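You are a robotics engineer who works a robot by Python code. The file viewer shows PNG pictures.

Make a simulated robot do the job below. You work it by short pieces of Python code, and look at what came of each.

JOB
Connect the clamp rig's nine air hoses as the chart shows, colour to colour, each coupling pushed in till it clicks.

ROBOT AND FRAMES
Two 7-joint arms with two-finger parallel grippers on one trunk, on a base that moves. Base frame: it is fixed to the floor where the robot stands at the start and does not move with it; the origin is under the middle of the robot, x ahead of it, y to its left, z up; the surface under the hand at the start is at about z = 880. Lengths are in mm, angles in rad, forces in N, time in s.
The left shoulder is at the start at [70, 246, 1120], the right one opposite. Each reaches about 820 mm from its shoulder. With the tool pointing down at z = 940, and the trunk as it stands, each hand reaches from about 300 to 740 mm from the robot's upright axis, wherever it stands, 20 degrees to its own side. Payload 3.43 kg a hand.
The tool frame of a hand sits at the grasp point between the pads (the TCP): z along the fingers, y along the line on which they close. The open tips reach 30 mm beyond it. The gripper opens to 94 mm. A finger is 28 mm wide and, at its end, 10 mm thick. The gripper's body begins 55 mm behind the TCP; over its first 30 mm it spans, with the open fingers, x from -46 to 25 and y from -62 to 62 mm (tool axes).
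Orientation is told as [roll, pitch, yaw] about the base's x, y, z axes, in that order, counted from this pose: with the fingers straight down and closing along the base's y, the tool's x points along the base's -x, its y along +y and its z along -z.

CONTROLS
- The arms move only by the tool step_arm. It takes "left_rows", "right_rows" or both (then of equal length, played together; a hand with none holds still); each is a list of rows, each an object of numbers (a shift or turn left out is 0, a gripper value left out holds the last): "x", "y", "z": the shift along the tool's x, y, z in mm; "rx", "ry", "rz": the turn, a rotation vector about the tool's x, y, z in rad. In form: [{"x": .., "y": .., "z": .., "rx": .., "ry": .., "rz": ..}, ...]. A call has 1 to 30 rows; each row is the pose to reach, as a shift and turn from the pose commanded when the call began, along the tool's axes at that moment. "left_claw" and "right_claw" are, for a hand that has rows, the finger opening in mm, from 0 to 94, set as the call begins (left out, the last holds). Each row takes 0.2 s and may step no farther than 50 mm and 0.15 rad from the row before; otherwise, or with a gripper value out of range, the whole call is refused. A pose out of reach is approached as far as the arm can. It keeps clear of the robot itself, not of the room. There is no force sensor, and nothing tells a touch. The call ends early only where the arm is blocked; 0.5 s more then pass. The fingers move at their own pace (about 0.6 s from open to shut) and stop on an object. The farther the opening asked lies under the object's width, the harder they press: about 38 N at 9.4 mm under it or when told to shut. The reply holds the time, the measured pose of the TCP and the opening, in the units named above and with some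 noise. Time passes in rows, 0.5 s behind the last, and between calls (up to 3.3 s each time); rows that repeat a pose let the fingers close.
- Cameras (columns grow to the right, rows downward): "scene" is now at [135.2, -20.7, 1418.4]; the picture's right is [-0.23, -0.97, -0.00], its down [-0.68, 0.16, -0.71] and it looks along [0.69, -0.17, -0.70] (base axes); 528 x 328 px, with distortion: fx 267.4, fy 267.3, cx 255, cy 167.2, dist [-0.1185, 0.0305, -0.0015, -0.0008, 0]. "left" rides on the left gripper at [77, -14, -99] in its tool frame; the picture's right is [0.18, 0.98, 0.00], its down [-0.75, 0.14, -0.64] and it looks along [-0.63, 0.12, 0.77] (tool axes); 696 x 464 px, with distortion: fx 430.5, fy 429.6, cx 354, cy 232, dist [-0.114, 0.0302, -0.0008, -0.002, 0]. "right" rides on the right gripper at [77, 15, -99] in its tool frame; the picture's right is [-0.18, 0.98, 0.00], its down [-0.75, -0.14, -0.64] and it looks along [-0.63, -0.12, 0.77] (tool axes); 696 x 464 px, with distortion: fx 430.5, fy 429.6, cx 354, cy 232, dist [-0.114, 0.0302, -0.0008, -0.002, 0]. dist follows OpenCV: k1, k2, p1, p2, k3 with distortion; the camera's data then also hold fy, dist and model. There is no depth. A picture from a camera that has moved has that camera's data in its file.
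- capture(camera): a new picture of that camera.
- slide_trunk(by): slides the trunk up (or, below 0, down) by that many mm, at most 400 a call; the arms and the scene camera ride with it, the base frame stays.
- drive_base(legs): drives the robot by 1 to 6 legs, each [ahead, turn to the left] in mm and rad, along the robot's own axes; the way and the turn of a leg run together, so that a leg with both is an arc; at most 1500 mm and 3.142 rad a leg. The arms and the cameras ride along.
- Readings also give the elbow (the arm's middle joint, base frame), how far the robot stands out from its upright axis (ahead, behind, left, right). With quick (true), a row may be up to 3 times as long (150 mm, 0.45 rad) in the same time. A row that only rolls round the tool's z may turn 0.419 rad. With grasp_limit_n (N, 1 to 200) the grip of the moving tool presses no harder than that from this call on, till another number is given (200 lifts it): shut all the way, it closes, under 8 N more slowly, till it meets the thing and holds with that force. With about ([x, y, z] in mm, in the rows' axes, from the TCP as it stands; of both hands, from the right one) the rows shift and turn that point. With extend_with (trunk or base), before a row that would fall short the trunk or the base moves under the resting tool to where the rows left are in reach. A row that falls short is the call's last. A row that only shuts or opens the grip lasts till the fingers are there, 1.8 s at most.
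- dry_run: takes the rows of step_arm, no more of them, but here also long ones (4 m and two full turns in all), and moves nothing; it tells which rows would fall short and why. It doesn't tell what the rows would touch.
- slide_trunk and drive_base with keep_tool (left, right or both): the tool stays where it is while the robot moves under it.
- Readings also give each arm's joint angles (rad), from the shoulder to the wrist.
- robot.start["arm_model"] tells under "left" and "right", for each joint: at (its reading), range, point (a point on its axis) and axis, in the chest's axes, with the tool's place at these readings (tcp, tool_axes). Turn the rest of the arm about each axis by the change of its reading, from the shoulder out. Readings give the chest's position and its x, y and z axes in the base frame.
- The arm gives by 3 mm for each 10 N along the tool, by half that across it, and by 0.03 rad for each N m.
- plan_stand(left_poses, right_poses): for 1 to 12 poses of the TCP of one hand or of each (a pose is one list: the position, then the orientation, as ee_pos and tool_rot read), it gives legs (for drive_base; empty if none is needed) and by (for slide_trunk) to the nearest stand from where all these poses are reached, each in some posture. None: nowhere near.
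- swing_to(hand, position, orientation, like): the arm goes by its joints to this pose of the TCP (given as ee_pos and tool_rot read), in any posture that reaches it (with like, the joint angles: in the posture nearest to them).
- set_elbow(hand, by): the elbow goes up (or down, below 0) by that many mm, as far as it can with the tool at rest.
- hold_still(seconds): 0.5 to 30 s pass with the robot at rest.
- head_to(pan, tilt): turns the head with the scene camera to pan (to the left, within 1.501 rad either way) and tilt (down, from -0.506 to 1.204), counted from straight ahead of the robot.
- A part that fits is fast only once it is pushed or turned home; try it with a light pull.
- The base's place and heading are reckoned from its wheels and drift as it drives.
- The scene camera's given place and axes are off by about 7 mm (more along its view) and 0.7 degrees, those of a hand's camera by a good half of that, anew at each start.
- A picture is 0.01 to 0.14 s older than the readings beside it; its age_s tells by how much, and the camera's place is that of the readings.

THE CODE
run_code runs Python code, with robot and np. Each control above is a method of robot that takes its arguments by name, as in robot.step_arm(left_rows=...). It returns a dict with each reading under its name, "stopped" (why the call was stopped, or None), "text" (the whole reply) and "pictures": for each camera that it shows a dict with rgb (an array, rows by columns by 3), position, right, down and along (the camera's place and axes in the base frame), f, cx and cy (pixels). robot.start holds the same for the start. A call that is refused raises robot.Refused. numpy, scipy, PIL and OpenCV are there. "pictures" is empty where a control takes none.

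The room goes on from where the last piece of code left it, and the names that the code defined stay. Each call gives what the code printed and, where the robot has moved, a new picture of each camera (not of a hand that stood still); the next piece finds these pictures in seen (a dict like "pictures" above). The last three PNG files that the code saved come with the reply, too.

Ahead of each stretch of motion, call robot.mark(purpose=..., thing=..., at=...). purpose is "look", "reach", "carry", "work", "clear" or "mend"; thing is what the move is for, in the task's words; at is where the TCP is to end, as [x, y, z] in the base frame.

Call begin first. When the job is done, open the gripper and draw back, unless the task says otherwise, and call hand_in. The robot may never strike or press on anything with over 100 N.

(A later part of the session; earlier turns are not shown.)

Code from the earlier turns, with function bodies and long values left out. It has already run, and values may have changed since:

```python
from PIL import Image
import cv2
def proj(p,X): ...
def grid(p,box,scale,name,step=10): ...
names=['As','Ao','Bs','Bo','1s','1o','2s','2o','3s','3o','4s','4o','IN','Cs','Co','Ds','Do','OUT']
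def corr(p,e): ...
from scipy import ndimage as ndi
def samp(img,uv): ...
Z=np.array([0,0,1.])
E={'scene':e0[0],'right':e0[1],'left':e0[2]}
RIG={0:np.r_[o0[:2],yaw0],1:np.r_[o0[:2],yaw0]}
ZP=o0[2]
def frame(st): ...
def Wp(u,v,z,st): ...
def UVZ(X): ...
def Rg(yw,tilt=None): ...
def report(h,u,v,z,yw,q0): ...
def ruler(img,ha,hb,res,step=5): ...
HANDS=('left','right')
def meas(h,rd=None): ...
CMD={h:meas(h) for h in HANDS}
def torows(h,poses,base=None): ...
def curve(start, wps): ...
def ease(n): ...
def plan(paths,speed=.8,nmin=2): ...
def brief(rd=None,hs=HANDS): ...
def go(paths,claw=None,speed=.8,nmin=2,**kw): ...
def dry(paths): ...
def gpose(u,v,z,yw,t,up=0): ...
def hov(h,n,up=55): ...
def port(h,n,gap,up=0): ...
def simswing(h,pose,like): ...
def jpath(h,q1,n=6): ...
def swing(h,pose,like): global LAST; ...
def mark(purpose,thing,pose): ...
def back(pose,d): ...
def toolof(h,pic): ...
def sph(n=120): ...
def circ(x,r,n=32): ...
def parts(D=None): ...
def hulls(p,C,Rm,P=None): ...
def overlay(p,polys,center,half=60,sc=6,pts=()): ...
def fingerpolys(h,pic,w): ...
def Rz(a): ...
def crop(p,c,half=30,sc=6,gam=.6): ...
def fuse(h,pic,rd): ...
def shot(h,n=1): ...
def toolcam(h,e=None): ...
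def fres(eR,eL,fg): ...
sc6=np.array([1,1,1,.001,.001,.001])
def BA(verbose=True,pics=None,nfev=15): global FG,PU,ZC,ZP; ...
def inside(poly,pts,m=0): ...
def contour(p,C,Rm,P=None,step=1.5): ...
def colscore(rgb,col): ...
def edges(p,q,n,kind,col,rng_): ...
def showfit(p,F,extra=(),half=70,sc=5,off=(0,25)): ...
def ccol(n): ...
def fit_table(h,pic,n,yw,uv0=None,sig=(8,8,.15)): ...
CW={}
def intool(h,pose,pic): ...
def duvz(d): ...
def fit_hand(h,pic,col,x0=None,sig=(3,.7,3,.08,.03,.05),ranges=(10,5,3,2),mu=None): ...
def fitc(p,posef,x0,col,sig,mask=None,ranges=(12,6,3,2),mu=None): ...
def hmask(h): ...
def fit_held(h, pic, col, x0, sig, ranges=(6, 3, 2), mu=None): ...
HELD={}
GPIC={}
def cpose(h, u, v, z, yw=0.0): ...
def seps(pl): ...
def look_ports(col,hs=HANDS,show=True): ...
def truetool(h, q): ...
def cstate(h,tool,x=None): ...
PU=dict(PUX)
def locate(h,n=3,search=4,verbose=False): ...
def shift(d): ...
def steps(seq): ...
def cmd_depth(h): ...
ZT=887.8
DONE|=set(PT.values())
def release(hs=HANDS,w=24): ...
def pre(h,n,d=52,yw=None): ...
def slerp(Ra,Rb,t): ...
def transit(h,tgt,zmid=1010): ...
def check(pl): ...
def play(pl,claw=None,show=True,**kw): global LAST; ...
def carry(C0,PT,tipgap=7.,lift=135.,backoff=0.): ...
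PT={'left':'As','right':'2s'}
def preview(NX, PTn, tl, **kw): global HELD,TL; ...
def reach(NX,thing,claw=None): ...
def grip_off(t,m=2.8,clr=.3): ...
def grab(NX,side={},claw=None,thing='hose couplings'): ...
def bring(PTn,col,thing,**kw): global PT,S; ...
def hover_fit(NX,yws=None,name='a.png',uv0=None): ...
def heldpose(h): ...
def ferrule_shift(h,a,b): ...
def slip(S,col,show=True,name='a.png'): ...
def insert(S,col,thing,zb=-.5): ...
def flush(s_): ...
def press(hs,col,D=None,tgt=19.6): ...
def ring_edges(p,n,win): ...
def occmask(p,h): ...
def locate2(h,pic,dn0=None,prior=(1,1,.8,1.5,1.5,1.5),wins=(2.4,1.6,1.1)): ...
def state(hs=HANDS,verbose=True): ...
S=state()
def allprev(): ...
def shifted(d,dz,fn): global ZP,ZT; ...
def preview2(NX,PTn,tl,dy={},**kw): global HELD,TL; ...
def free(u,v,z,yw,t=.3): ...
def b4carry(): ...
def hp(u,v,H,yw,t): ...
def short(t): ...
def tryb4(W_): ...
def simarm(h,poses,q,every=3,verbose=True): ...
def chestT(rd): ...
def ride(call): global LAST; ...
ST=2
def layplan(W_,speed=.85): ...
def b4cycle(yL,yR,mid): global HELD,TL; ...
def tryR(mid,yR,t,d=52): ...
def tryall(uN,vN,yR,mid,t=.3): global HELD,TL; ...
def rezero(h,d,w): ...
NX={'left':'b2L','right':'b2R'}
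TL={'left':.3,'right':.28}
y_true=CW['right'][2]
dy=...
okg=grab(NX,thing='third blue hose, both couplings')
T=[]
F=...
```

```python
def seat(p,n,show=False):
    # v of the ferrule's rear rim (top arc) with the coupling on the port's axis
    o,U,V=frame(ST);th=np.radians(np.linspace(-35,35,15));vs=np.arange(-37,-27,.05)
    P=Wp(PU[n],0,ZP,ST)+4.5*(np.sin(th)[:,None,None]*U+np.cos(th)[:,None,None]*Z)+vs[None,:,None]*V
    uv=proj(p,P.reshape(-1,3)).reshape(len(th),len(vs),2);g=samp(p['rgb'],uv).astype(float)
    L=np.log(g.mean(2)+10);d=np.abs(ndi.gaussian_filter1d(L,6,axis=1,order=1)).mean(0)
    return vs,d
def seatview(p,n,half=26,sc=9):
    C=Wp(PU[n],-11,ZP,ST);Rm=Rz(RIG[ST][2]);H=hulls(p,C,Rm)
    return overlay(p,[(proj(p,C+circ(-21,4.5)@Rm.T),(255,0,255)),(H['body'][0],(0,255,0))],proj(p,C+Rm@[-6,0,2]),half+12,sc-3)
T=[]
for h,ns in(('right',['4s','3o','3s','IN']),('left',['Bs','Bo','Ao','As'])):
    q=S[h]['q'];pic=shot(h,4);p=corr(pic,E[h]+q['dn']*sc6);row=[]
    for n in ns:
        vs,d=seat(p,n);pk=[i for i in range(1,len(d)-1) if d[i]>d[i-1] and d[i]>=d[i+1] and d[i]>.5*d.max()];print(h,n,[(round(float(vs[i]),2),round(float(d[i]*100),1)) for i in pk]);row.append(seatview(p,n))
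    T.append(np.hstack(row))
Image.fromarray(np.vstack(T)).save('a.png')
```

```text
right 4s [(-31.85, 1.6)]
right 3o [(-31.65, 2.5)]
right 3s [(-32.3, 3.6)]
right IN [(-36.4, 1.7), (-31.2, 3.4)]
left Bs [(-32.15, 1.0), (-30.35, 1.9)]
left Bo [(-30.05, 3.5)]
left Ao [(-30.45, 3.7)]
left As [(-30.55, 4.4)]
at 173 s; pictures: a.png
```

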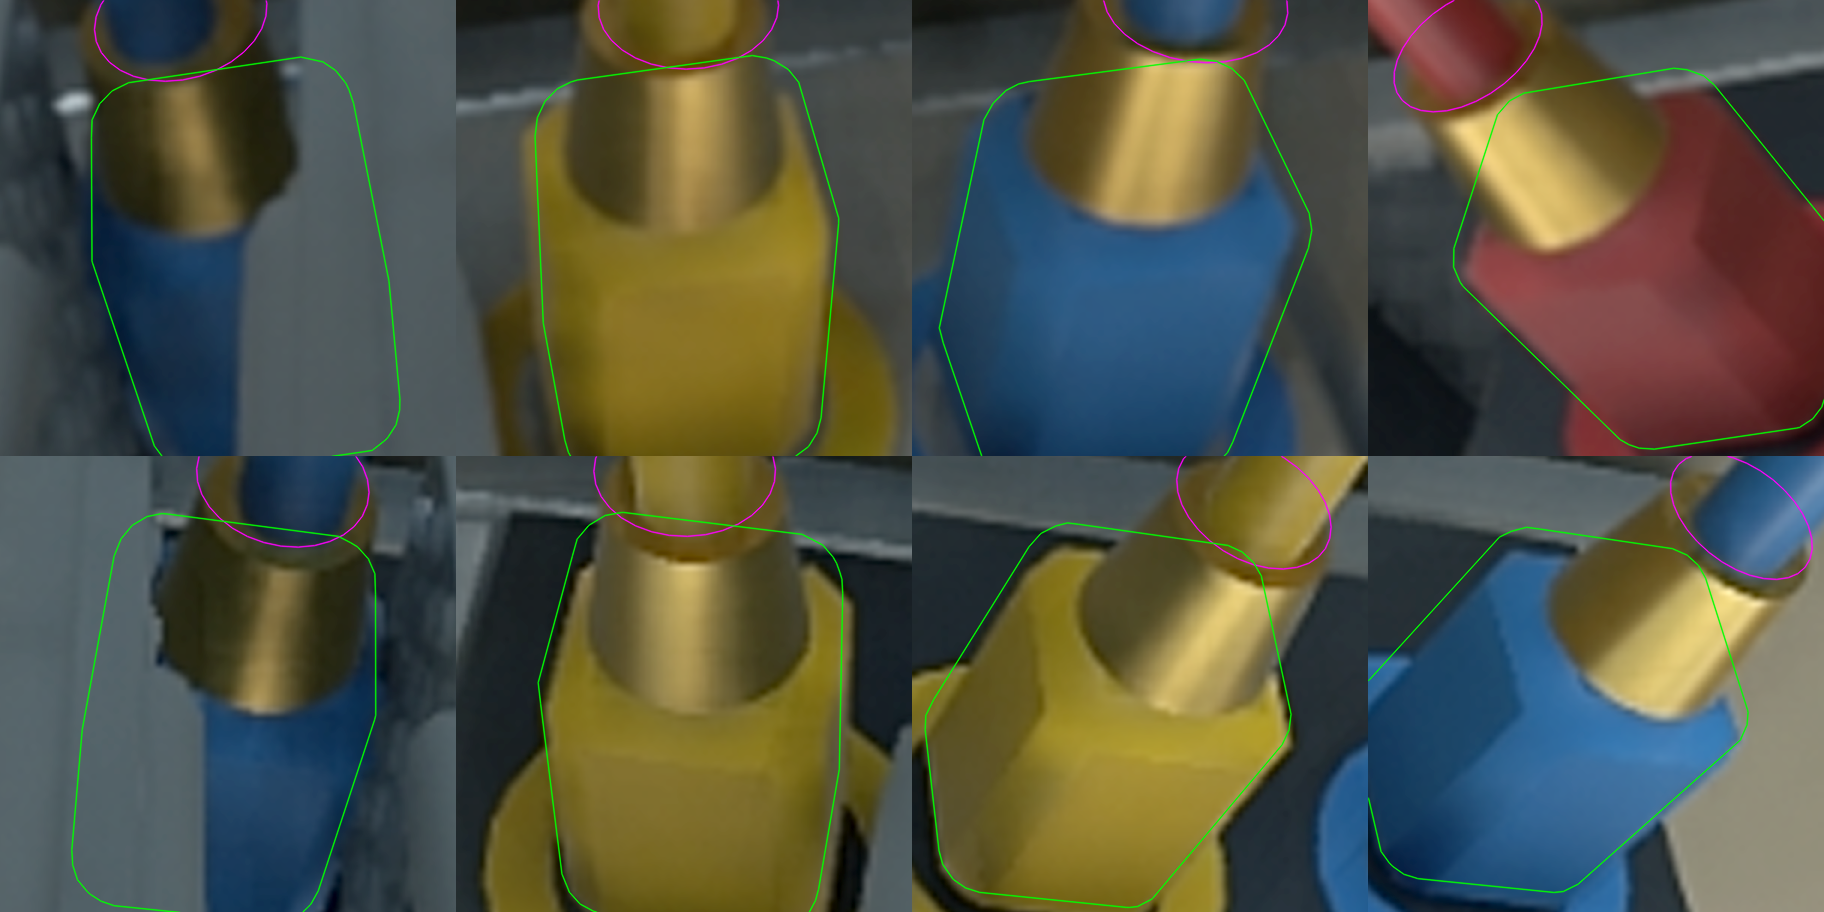

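```python
release()
mark('clear','seated couplings',(CMD['left'][0]+50*Z,None))
z0={h:meas(h)[0][2] for h in HANDS}
LAST=robot.slide_trunk(by=50);print(LAST['stopped'],LAST['trunk travel left (down, up)'],[meas(h)[0][2]-z0[h] for h in HANDS])
for h in HANDS:CMD[h]=(CMD[h][0]+50*Z,CMD[h][1])
brief()
NX={'left':'b3L','right':'b3R'};TL={'left':.3,'right':.3}
def transit(h,tgt,zmid=1000):
    p,R=CMD[h];w2=(p+duvz([0,-40,10]),slerp(R,tgt[1],.1))
    m=w2[0]*.3+tgt[0]*.7;m[2]=zmid
    return [w2,(m,slerp(R,tgt[1],.75)),tgt]
t=preview2(NX,{'left':'1s','right':'Cs'},TL,lift=130);print(t)
if t=='ok': reach(NX,'last blue hose, both couplings');print([UVZ(LAST[h+'_elbow']).round() for h in HANDS])
```

```text
opened [24.0, 24.0]
None [-752.0, 88.0] [np.float64(50.69999999999993), np.float64(51.0)]
left uvz [-85.  -25.6 991.4] lag [-0.7  2.2 -0.7] rotlag [-1. -4. -2.] grip 24.0 q [ 2.17  0.27  0.24  1.14 -0.21 -0.91  0.39]
right uvz [-389.   -25.8  995.4] lag [0.4 1.4 1.5] rotlag [-0. -1. -0.] grip 24.0 q [ 1.76 -0.12  1.02  0.61 -0.74 -1.41  1.02]
ok
16 rows: every row is in reach
left uvz [ -28.2 -363.2  962.4] lag [ 0.4  2.6 -0.7] rotlag [-2. -1. -7.] grip 24.0 q [ 2.78 -0.27 -0.22  2.42  0.18 -0.43  1.52]
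right uvz [-539.2 -366.5  960.6] lag [-0.8  0.1 -2.5] rotlag [ 3.  2. -2.] grip 24.0 q [ 2.71  0.    0.47  2.29 -0.5  -0.85  2.82]
left b3L [  -1.68 -364.89    1.57  887.45] expected [   0.8 -365.8] 112 / 115 0.16
right b3R [-566.91 -366.28   -1.57  887.26] expected [-567.7 -366.5] 111 / 117 0.15
[array([-192., -513., 1426.]), array([-600., -509., 1426.])]
at 179 s; pictures: scene, right, left, a.png
```

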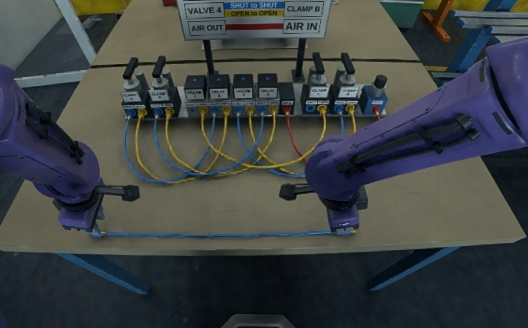

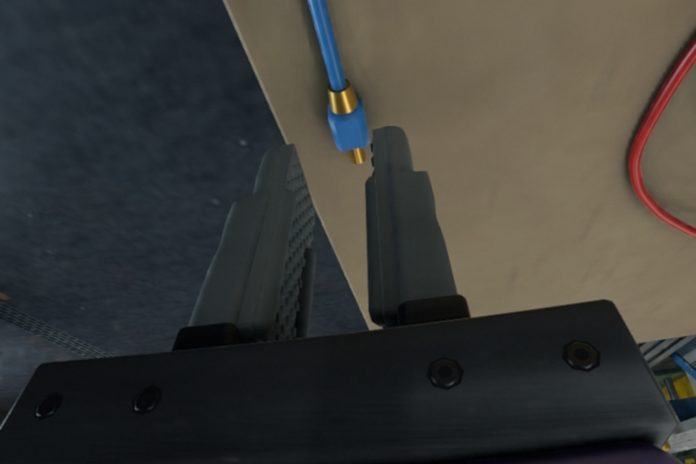

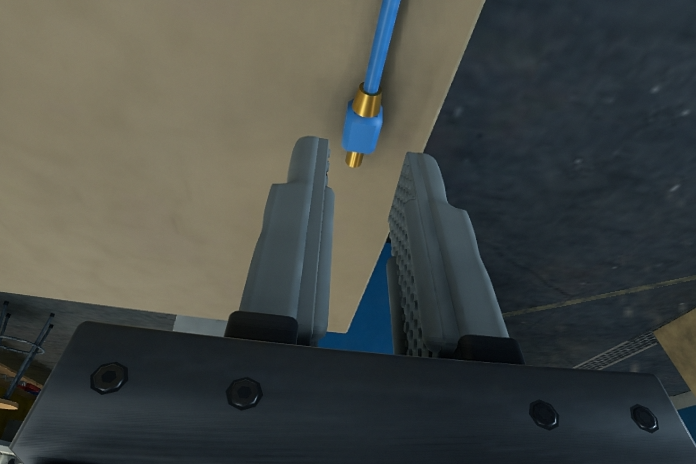

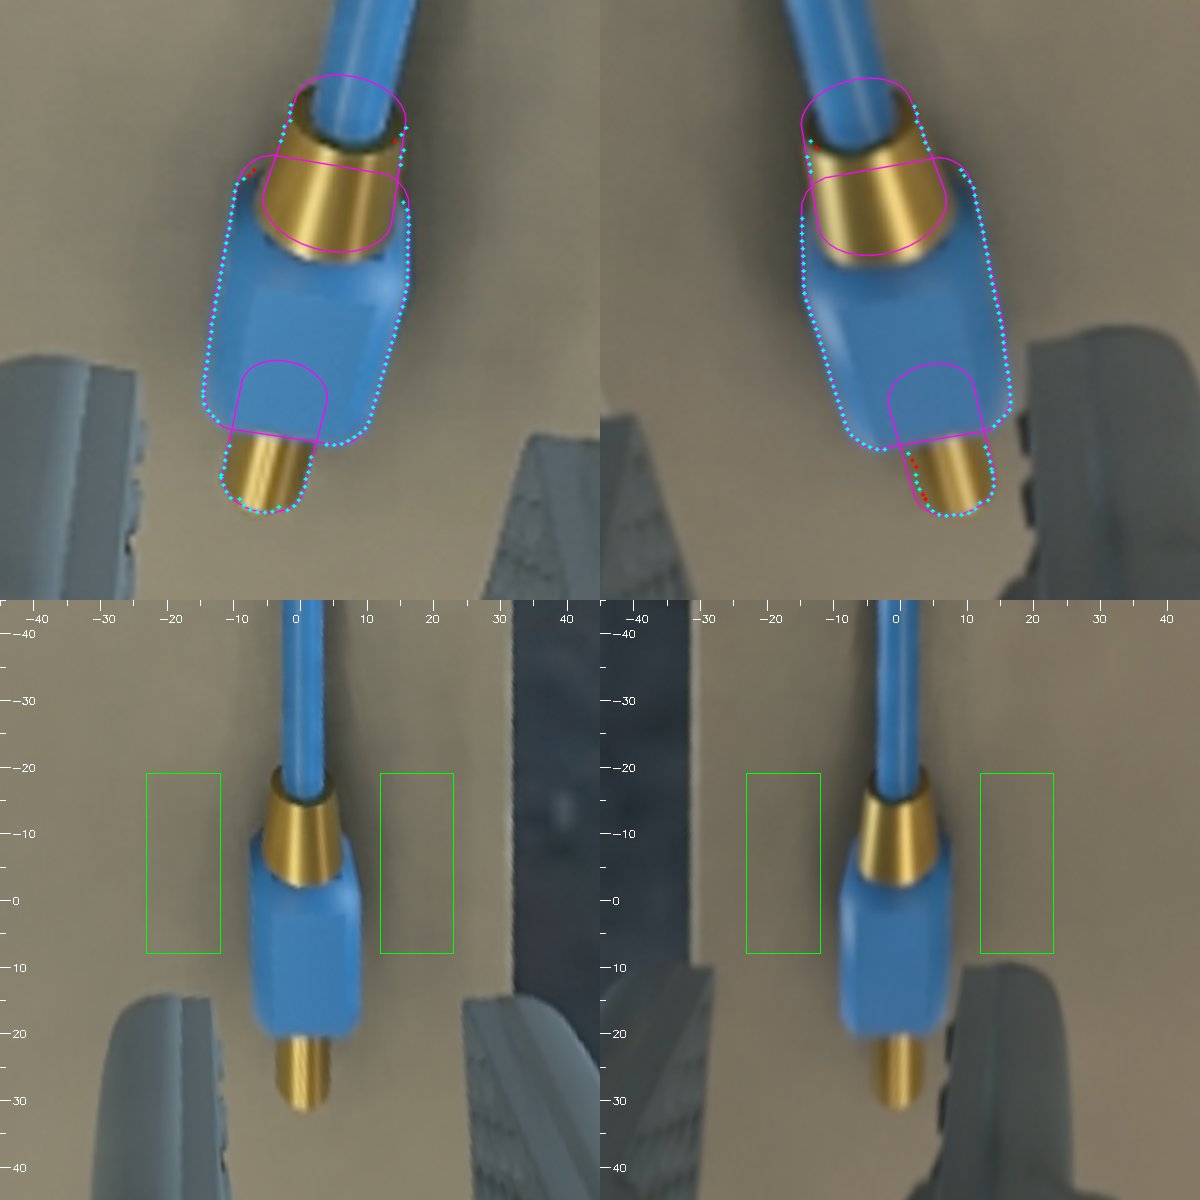

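```python
rezero('left',[0,.8,0],[0,0,0]);rezero('right',[0,0,-.6],[0,0,0])
if grab(NX,thing='last blue hose, both couplings'):
    bring({'left':'1s','right':'Cs'},'s','blue hose to valve 1 SHUT and clamp C SHUT',lift=130)
    print([S[h]['q']['info'] for h in HANDS])
```

```text
6 rows: every row is in reach
left uvz [ -14.8 -363.5  914.8] lag [0.9 1.5 1.4] rotlag [-2.  0. -6.] grip 24.0 q [ 2.58 -0.21 -0.26  2.38  0.14 -0.25  1.47]
right uvz [-552.9 -366.9  914.2] lag [ 0.  -0.7  0.8] rotlag [ 3.  2. -0.] grip 24.0 q [ 2.61 -0.14  0.37  2.28 -0.56 -0.63  2.76]
left before closing: off by [ 0.68  1.3  -1.15] yaw -0.007 57 0.19
right before closing: off by [ 1.1   1.26 -0.37] yaw -0.001 58 0.32
left uvz [ -14.7 -363.4  914.5] lag [1.  1.5 1.1] rotlag [-2.  0. -6.] grip 13.9 q [ 2.58 -0.21 -0.26  2.38  0.14 -0.25  1.47]
right uvz [-552.6 -367.2  914.6] lag [ 0.3 -1.   1.2] rotlag [ 3.  2. -0.] grip 13.9 q [ 2.61 -0.14  0.37  2.28 -0.55 -0.63  2.76]
left held [ 15.18   0.12 -26.59] [-0.  0.] 53 0.37 nominal [14.  25.6]
right held [ 16.8   -0.32 -26.48] [-0.   -0.02] 46 0.34 nominal [14.  25.6]
20 rows: every row is in reach
left uvz [-185.5  -45.7  943.8] lag [-0.4  0.3 -1.9] rotlag [-0. -5. -1.] grip 13.9 q [ 2.14  0.05  0.22  1.24 -0.2  -0.74  0.55]
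right uvz [-533.4  -48.1  947.5] lag [-1.4 -0.5  1.9] rotlag [ 2. -0.  1.] grip 13.8 q [ 1.93  0.28  0.77  1.16 -0.84 -1.04  0.93]
left 1s tip-port [ 0.17 -7.16  0.12] axis [1. 5.] by reading [-0.4 -6.6 -1.7] arcs 8 med 0.07
right Cs tip-port [-0.6  -6.53  1.74] axis [3. 0.] by reading [-1.3 -7.5  1.9] arcs 4 med 0.05
left slip 0.12 match 0.62 (since grip)
right slip 0.12 match 0.36 (since grip)
every row is in reach
["arcs {'Ao': 46, 'Bs': 36, 'Bo': 24, '1s': 16, '1o': 26, '2s': 47, '2o': 45, '3s': 21} dn [ 0.8  1.1 -1.  -0.3  0.7 -0.7] med 0.07", "arcs {'4o': 46, 'IN': 47, 'Ds': 42, 'Do': 33} dn [ 0.6  0.5  0.6 -0.5  0.  -2.1] med 0.05"]
at 186 s; pictures: scene, right, left, b.png, a.png
```

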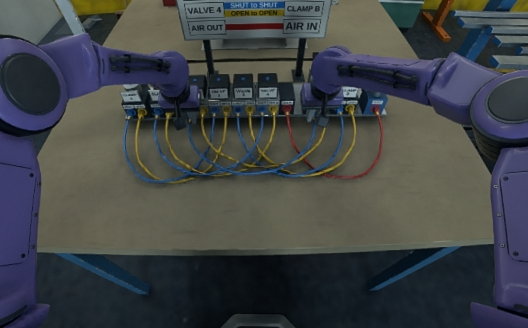

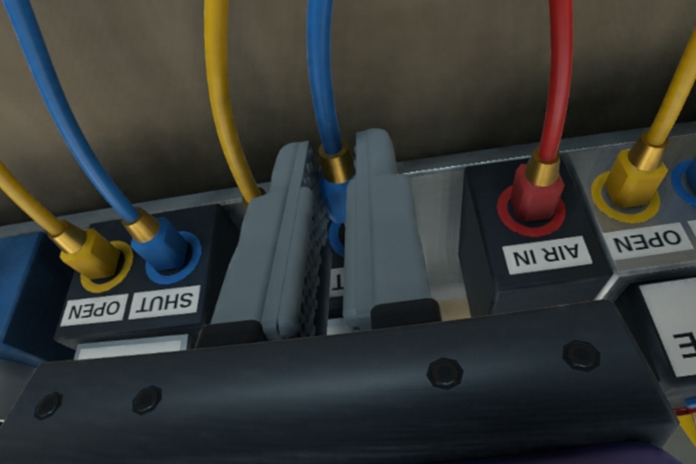

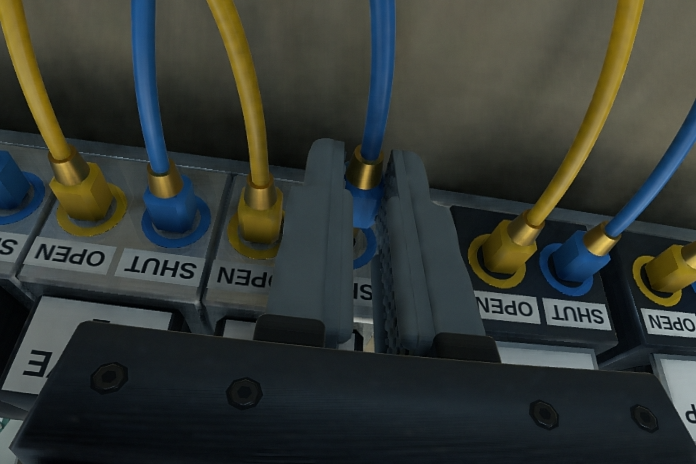

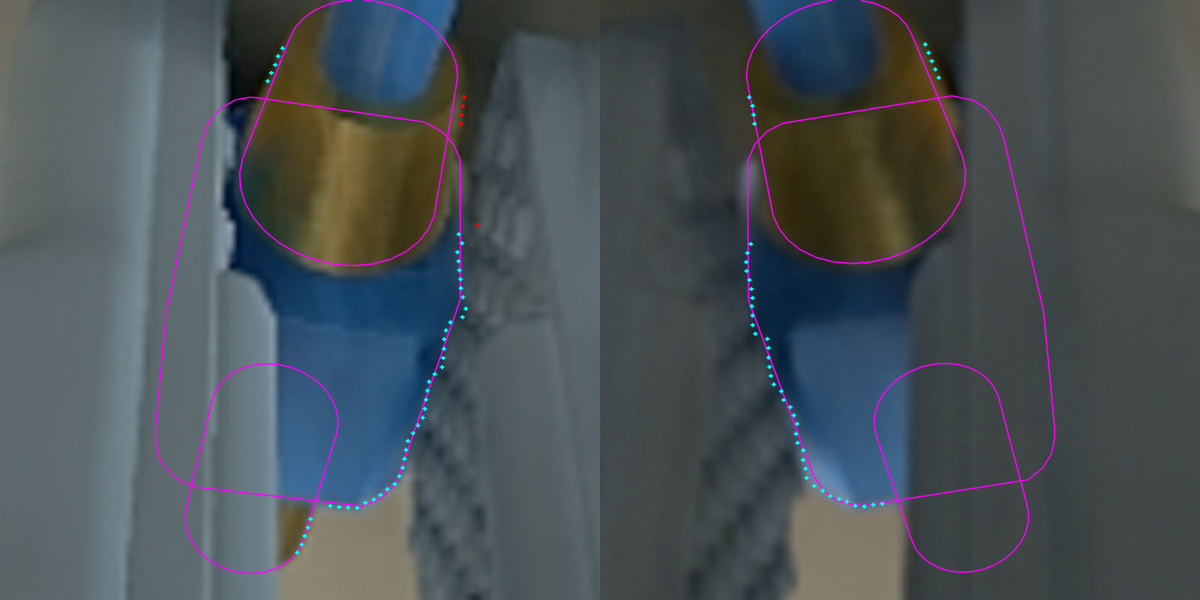

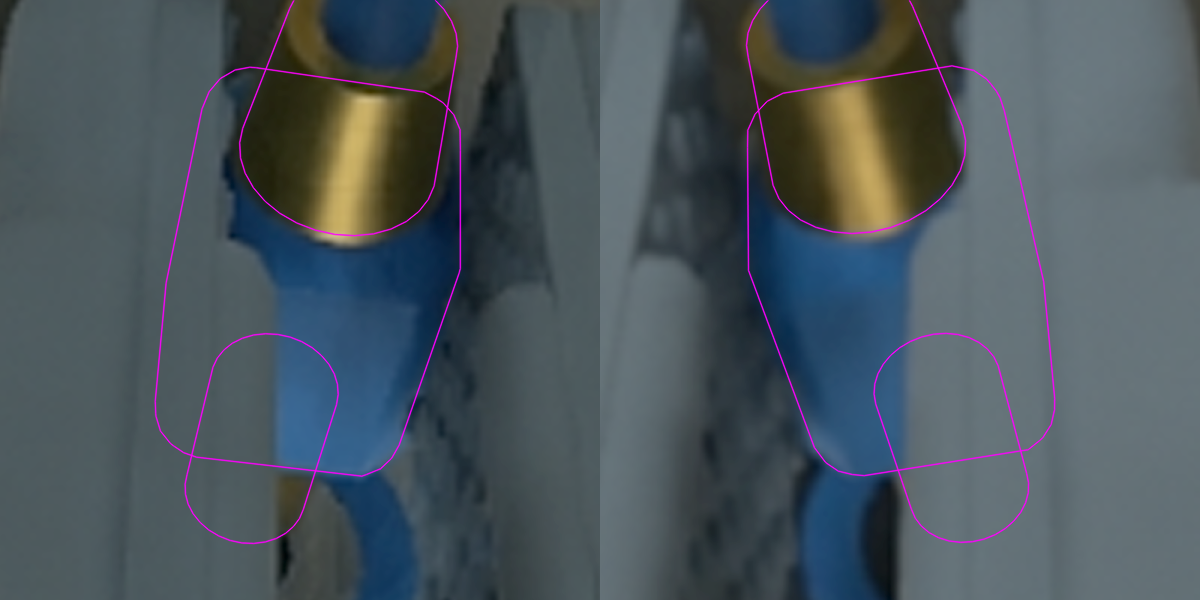

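```python
S['right']['e']=S['right']['e']-np.array([-.4,0,-.5]);S['left']['e']=S['left']['e']-np.array([0,0,-.3])
ok=insert(S,'s','blue hose couplings into valve 1 SHUT and clamp C SHUT',zb=-.6)
```

```text
left 1s tip-port [ 0.02  4.8  -1.39] axis [ 1. -2.] by reading [-0.7  4.8 -1.5] arcs 7 med 0.06
right Cs tip-port [-0.19  4.38 -1.69] axis [ 2. -4.] by reading [-1.   4.3 -1.5] arcs 4 med 0.05
left slip 0.0 match 0.87 
right slip 0.0 match 0.89 
left 1s tip-port [ 0.02 13.78 -1.47] axis [  2. -11.] by reading [-0.9 13.4 -2.2] arcs 6 med 0.07
right Cs tip-port [-0.2  14.43 -1.66] axis [ -0. -11.] by reading [-0.5 14.8 -1.8] arcs 4 med 0.05
left slip 0.0 match 0.78 
right slip -0.12 match 0.68 
left uvz [-186.3  -25.3  942.9] lag [-1.1  3.  -1.8] rotlag [ 0. -7.  4.] grip 13.9 q [ 2.07  0.04  0.23  1.11 -0.17 -0.81  0.54]
right uvz [-532.3  -26.   943.8] lag [-0.5  3.4  1. ] rotlag [-3. -1. -3.] grip 13.8 q [ 1.87  0.23  0.79  1.01 -0.79 -1.08  0.87]
left 1s tip-port [ 0.03 13.89 -1.37] axis [3. 7.] by reading [-1.1 13.8 -2.6] arcs 6 med 0.06
right Cs tip-port [-0.2 14.4 -1.6] axis [-3.  1.] by reading [-0.5 14.6 -1.8] arcs 4 med 0.04
left slip 0.0 match 0.81 
right slip 0.0 match 0.69 
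flush [11.9, 12.1]
HOLDS
at 189 s; pictures: scene, right, left, a.png
```

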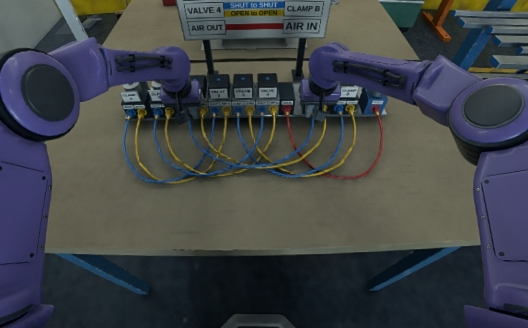

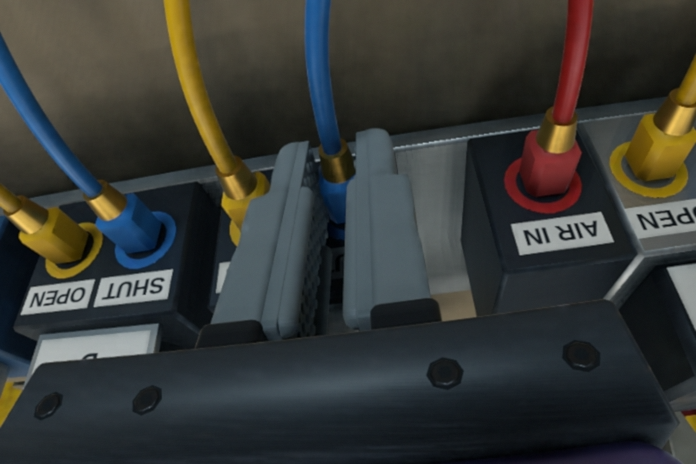

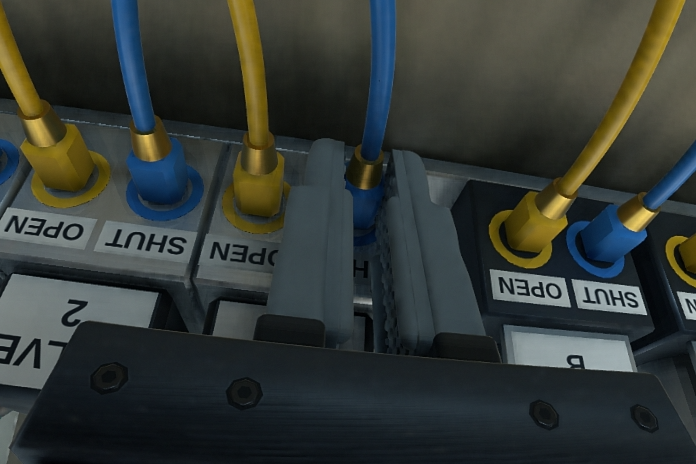

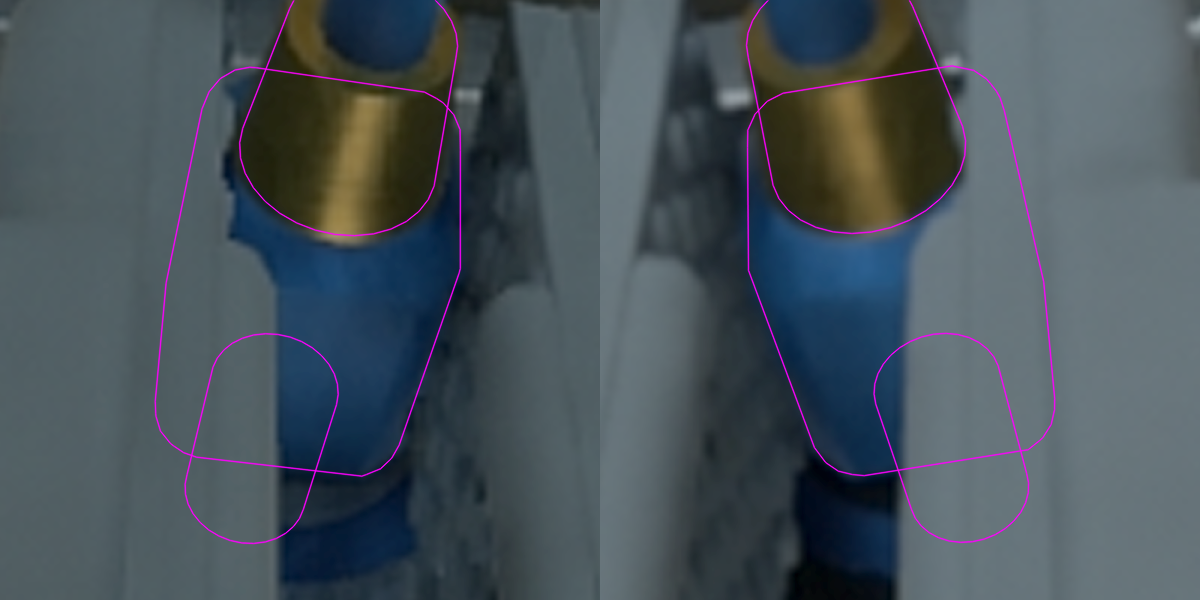

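```python
def seat2(p,n):
    # v of the ferrule's front rim (brass against the coloured body), on the port's axis
    o,U,V=frame(ST);d=p['position']-Wp(PU[n],-22,ZP,ST);a0=np.arctan2(d@U,d[2])*.6
    th=a0+np.radians(np.linspace(-25,25,15));vs=np.arange(-25.5,-17,.05)
    P=Wp(PU[n],0,ZP,ST)+5.6*(np.sin(th)[:,None,None]*U+np.cos(th)[:,None,None]*Z)+vs[None,:,None]*V
    g=samp(p['rgb'],proj(p,P.reshape(-1,3)).reshape(len(th),len(vs),2)).astype(float)
    c=g/(g.sum(2,keepdims=True)+20);dd=np.linalg.norm(ndi.gaussian_filter1d(c,8,axis=1,order=1),axis=2).mean(0)
    return round(float(vs[dd.argmax()]),2)
for h,ns in(('left',['1s','1o','2s','2o','Bo','Bs']),('right',['Cs','Co','Ds','IN','4o'])):
    q=S[h]['q'];pic=shot(h,5);p=corr(pic,E[h]+q['dn']*sc6)
    for n in ns:
        vs,d=seat(p,n);pk=[i for i in range(1,len(d)-1) if d[i]>d[i-1] and d[i]>=d[i+1] and d[i]>.5*d.max()];print(h,n,'rear rim',[round(float(vs[i]),2) for i in pk],'front rim',seat2(p,n))
```

```text
left 1s rear rim [-34.45, -32.75] front rim -21.9
left 1o rear rim [-32.15] front rim -21.3
left 2s rear rim [-31.75] front rim -21.2
left 2o rear rim [-31.8] front rim -21.45
left Bo rear rim [-31.9] front rim -21.3
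left Bs rear rim [-32.1] front rim -21.45
right Cs rear rim [-33.45, -31.65] front rim -21.5
right Co rear rim [-31.2] front rim -17.95
right Ds rear rim [-31.0] front rim -20.2
right IN rear rim [-31.2] front rim -20.3
right 4o rear rim [-32.65, -31.55] front rim -20.9
at 189 s; pictures: none, as the robot has not moved
```

```python
mark('work','last blue couplings fully home',cpose('left',PU['1s'],-11,ZP))
dd={h:21.6-cmd_depth(h) for h in HANDS};print([cstate(h,CMD[h])[0]-[PU[PT[h]],0,ZP] for h in HANDS])
cor={h:(S[h]['e']-(cstate(h,CMD[h])[0]-[PU[PT[h]],0,ZP]))*[.4,0,.4] for h in HANDS}
play(steps([{h:np.array([0,dd[h]*k,0])+cor[h] for h in HANDS} for k in(.45,.8,1,1)]))
S=state();print([round(float(flush(S[h])),2) for h in HANDS])
for h,ns in(('left',['1s','1o','2s','Bo']),('right',['Cs','Ds','IN','4o'])):
    q=S[h]['q'];pic=shot(h,5);p=corr(pic,E[h]+q['dn']*sc6);print(h,[(n,seat2(p,n)) for n in ns])
```

```text
[array([-0.17, 10.58, -1.02]), array([ 0.2 , 11.23, -2.84])]
left uvz [-186.7  -23.9  944.3] lag [-1.6 -6.5 -1. ] rotlag [3. 9. 2.] grip 13.9 q [ 2.04  0.04  0.24  1.05 -0.15 -0.86  0.54]
right uvz [-532.4  -25.4  944.5] lag [-0.5 -6.4 -0.3] rotlag [ 0. 19.  2.] grip 13.8 q [ 1.84  0.21  0.81  0.94 -0.75 -1.13  0.83]
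left 1s tip-port [ 0.03 14.5  -1.45] axis [ 2. -9.] by reading [-1.5 14.8 -1.8] arcs 6 med 0.06
right Cs tip-port [-0.21 14.41 -1.66] axis [  2. -18.] by reading [-0.4 14.7 -1.9] arcs 4 med 0.05
[12.39, 12.0]
left [('1s', -21.0), ('1o', -21.9), ('2s', -21.3), ('Bo', -21.5)]
right [('Cs', -21.8), ('Ds', -21.4), ('IN', -21.15), ('4o', -21.75)]
at 190 s; pictures: scene
```

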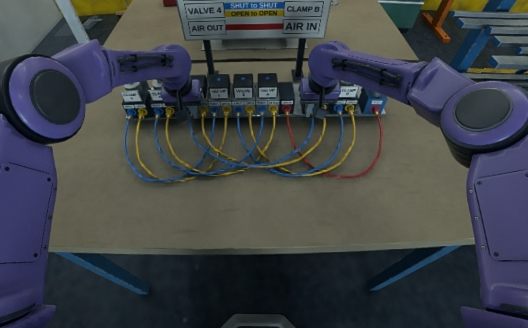

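```python
dd={h:S[h]['e'][1]-3.2-cmd_depth(h) for h in HANDS}
play(steps([{h:np.array([0,dd[h]*k,0]) for h in HANDS} for k in(.6,1)]))
S=state();fl=[round(float(flush(S[h])),2) for h in HANDS];print(fl,sorted(set(names)-DONE))
if min(fl)>11.8:
    release()
    end={'left':free(-160,-215,1075,0,.45),'right':free(-570,-215,1075,0,.45)}
    pl=plan({h:[(CMD[h][0]+duvz([0,-8,34]),CMD[h][1]),(CMD[h][0]+duvz([0,-45,75]),CMD[h][1]),end[h]] for h in HANDS},speed=.7)
    if check(pl):
        mark('clear','clamp rig with all nine hoses',end['left'])
        k=next(i for i,(p,R) in enumerate(pl['left']) if p[2]>1000)+1
        play({h:pl[h][:k] for h in HANDS},show=False)
        play({h:pl[h][k:] for h in HANDS},claw={'left':94,'right':94})
        FIN={h:shot(h,5) for h in HANDS};FS=shot('scene',5)
        Image.fromarray(np.vstack([cv2.resize(np.ascontiguousarray(FIN[h]['rgb'][::-1,::-1][110:]),None,fx=2,fy=2,interpolation=cv2.INTER_CUBIC) for h in HANDS])).save('a.png')
        grid(FS,(100,0,420,200),5,'b.png')
```

```text
left uvz [-186.6  -24.2  943.9] lag [-1.5  3.5 -1.4] rotlag [-0. -1.  2.] grip 13.9 q [ 2.07  0.04  0.23  1.11 -0.17 -0.81  0.54]
right uvz [-532.3  -25.8  944.1] lag [-0.4  3.6 -0.7] rotlag [-2.  4. -0.] grip 13.8 q [ 1.87  0.23  0.79  1.01 -0.78 -1.08  0.87]
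left 1s tip-port [ 0.05 14.51 -1.39] axis [2. 0.] by reading [-1.5 14.8 -1.8] arcs 6 med 0.07
right Cs tip-port [-0.27 14.39 -1.54] axis [-1. -4.] by reading [-0.4 14.7 -1.7] arcs 4 med 0.04
[12.51, 12.16] []
opened [23.8, 23.8]
10 rows: every row is in reach
left uvz [-160.1 -214.3 1074.3] lag [-0.1  0.7 -0.7] rotlag [-1.  0. -3.] grip 93.9 q [ 2.95  0.09  0.14  2.14 -0.32 -0.47  0.6 ]
right uvz [-570.8 -215.7 1078.6] lag [-0.8 -0.7  3.6] rotlag [2. 2. 3.] grip 94.0 q [ 2.65  0.7   0.6   2.1  -1.07 -1.04  1.34]
at 195 s; pictures: scene, right, left, a.png, b.png
```

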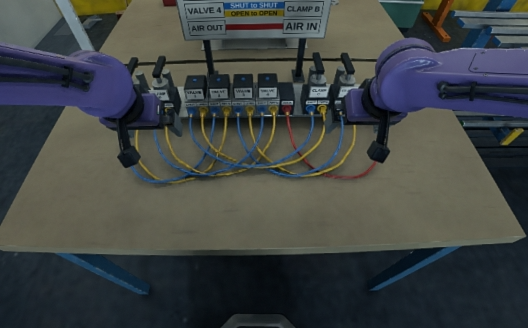

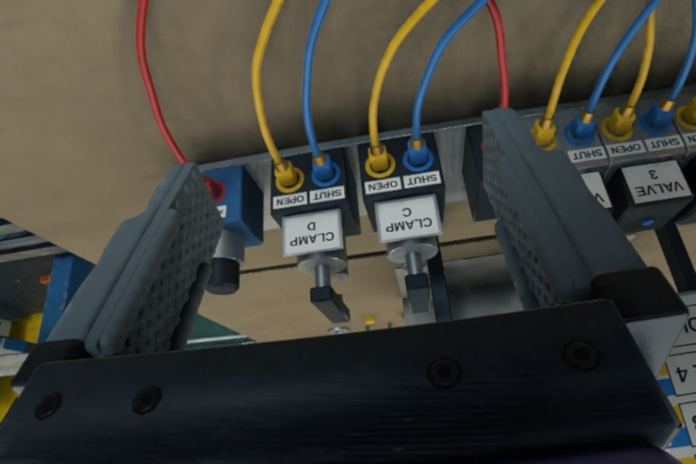

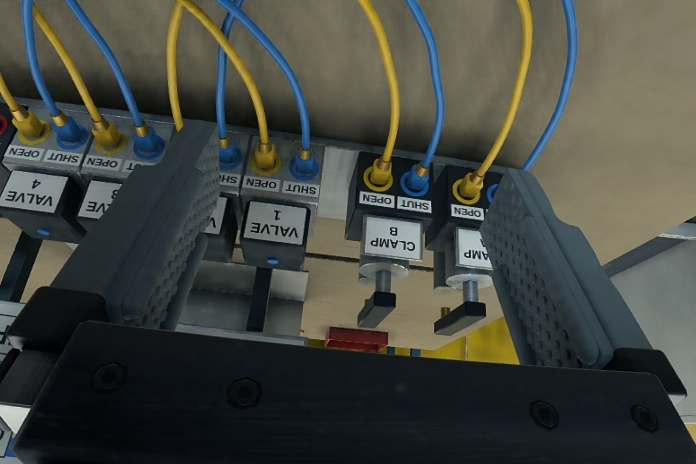

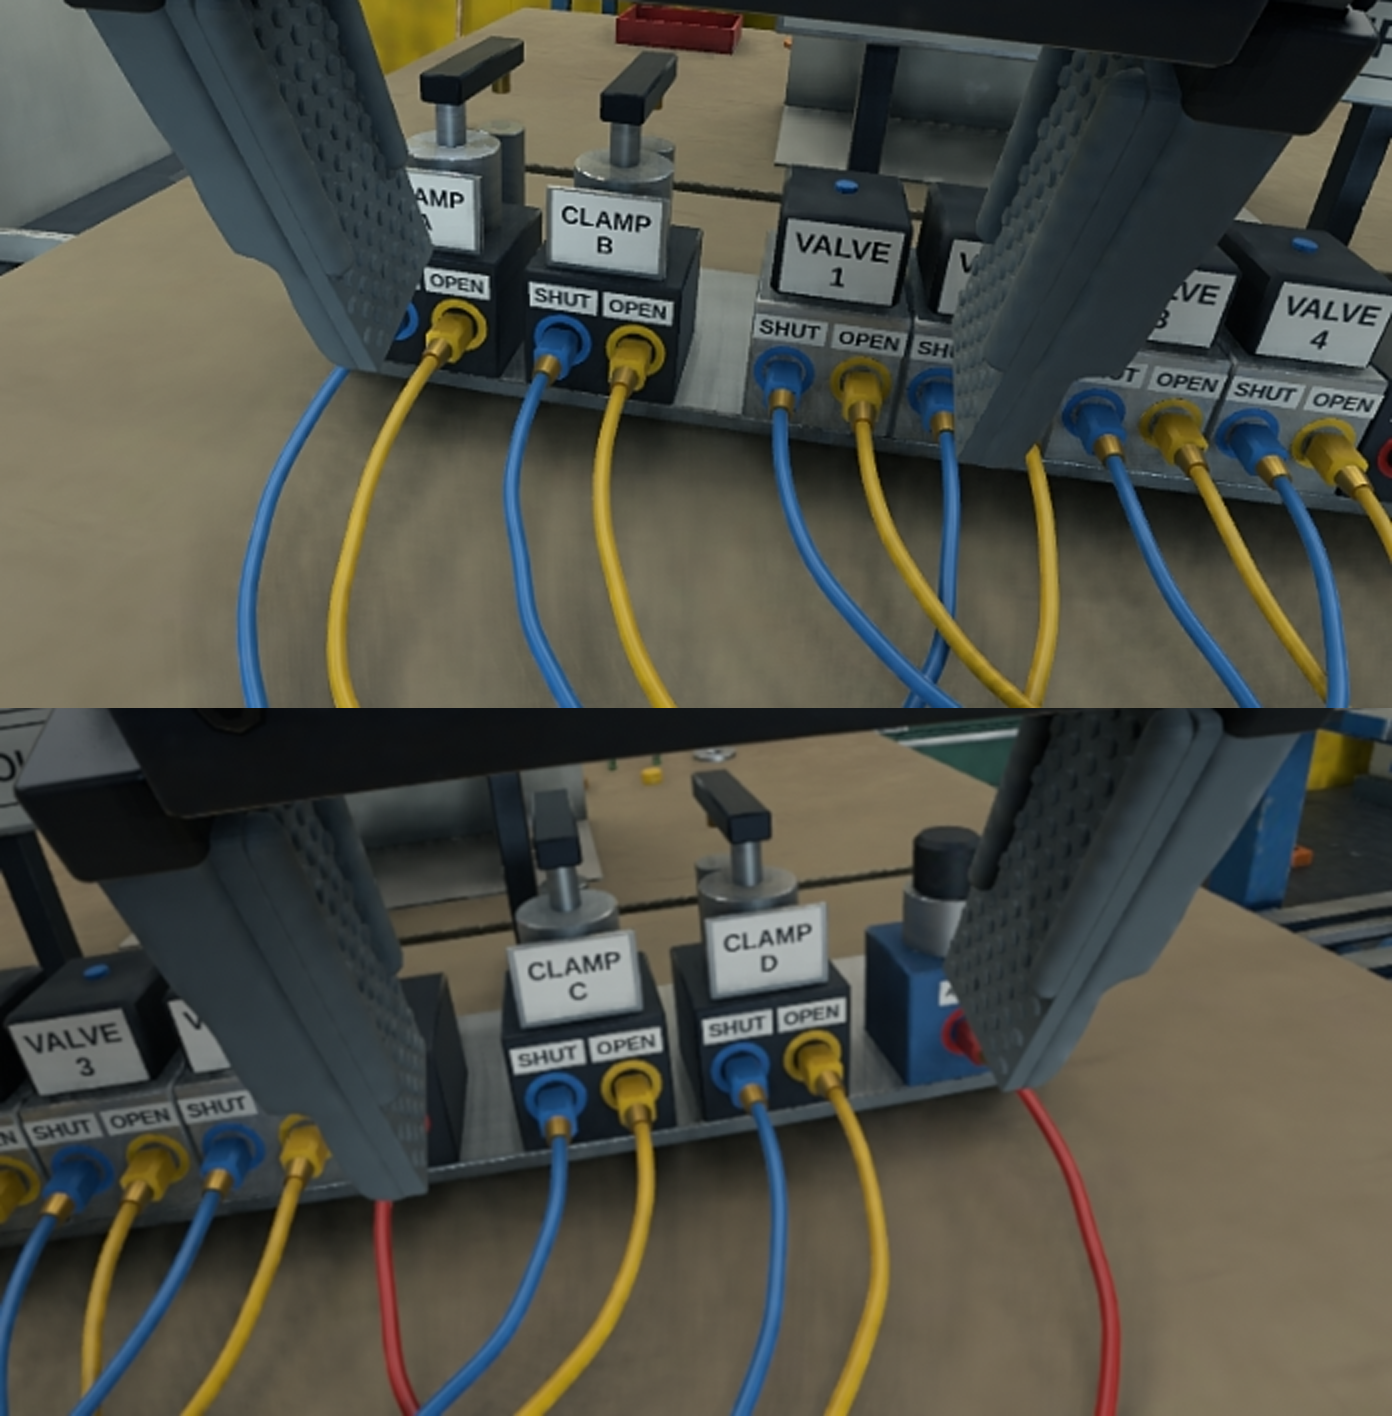

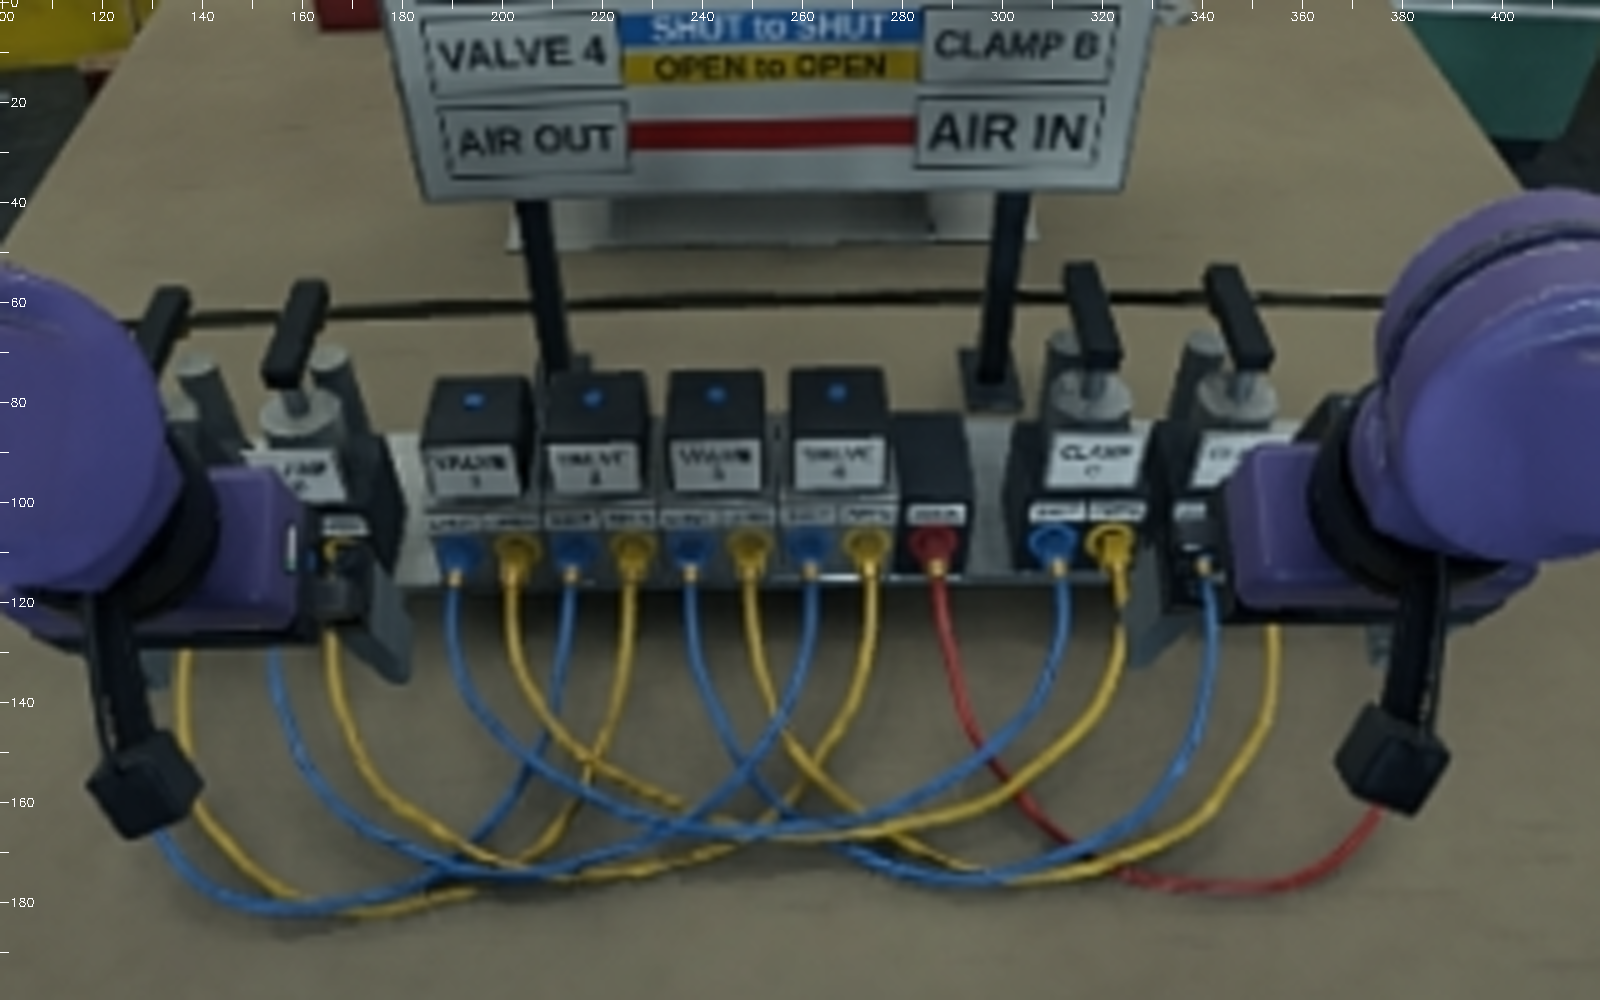

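Request:
hand_in()

```text
Handed in.
```

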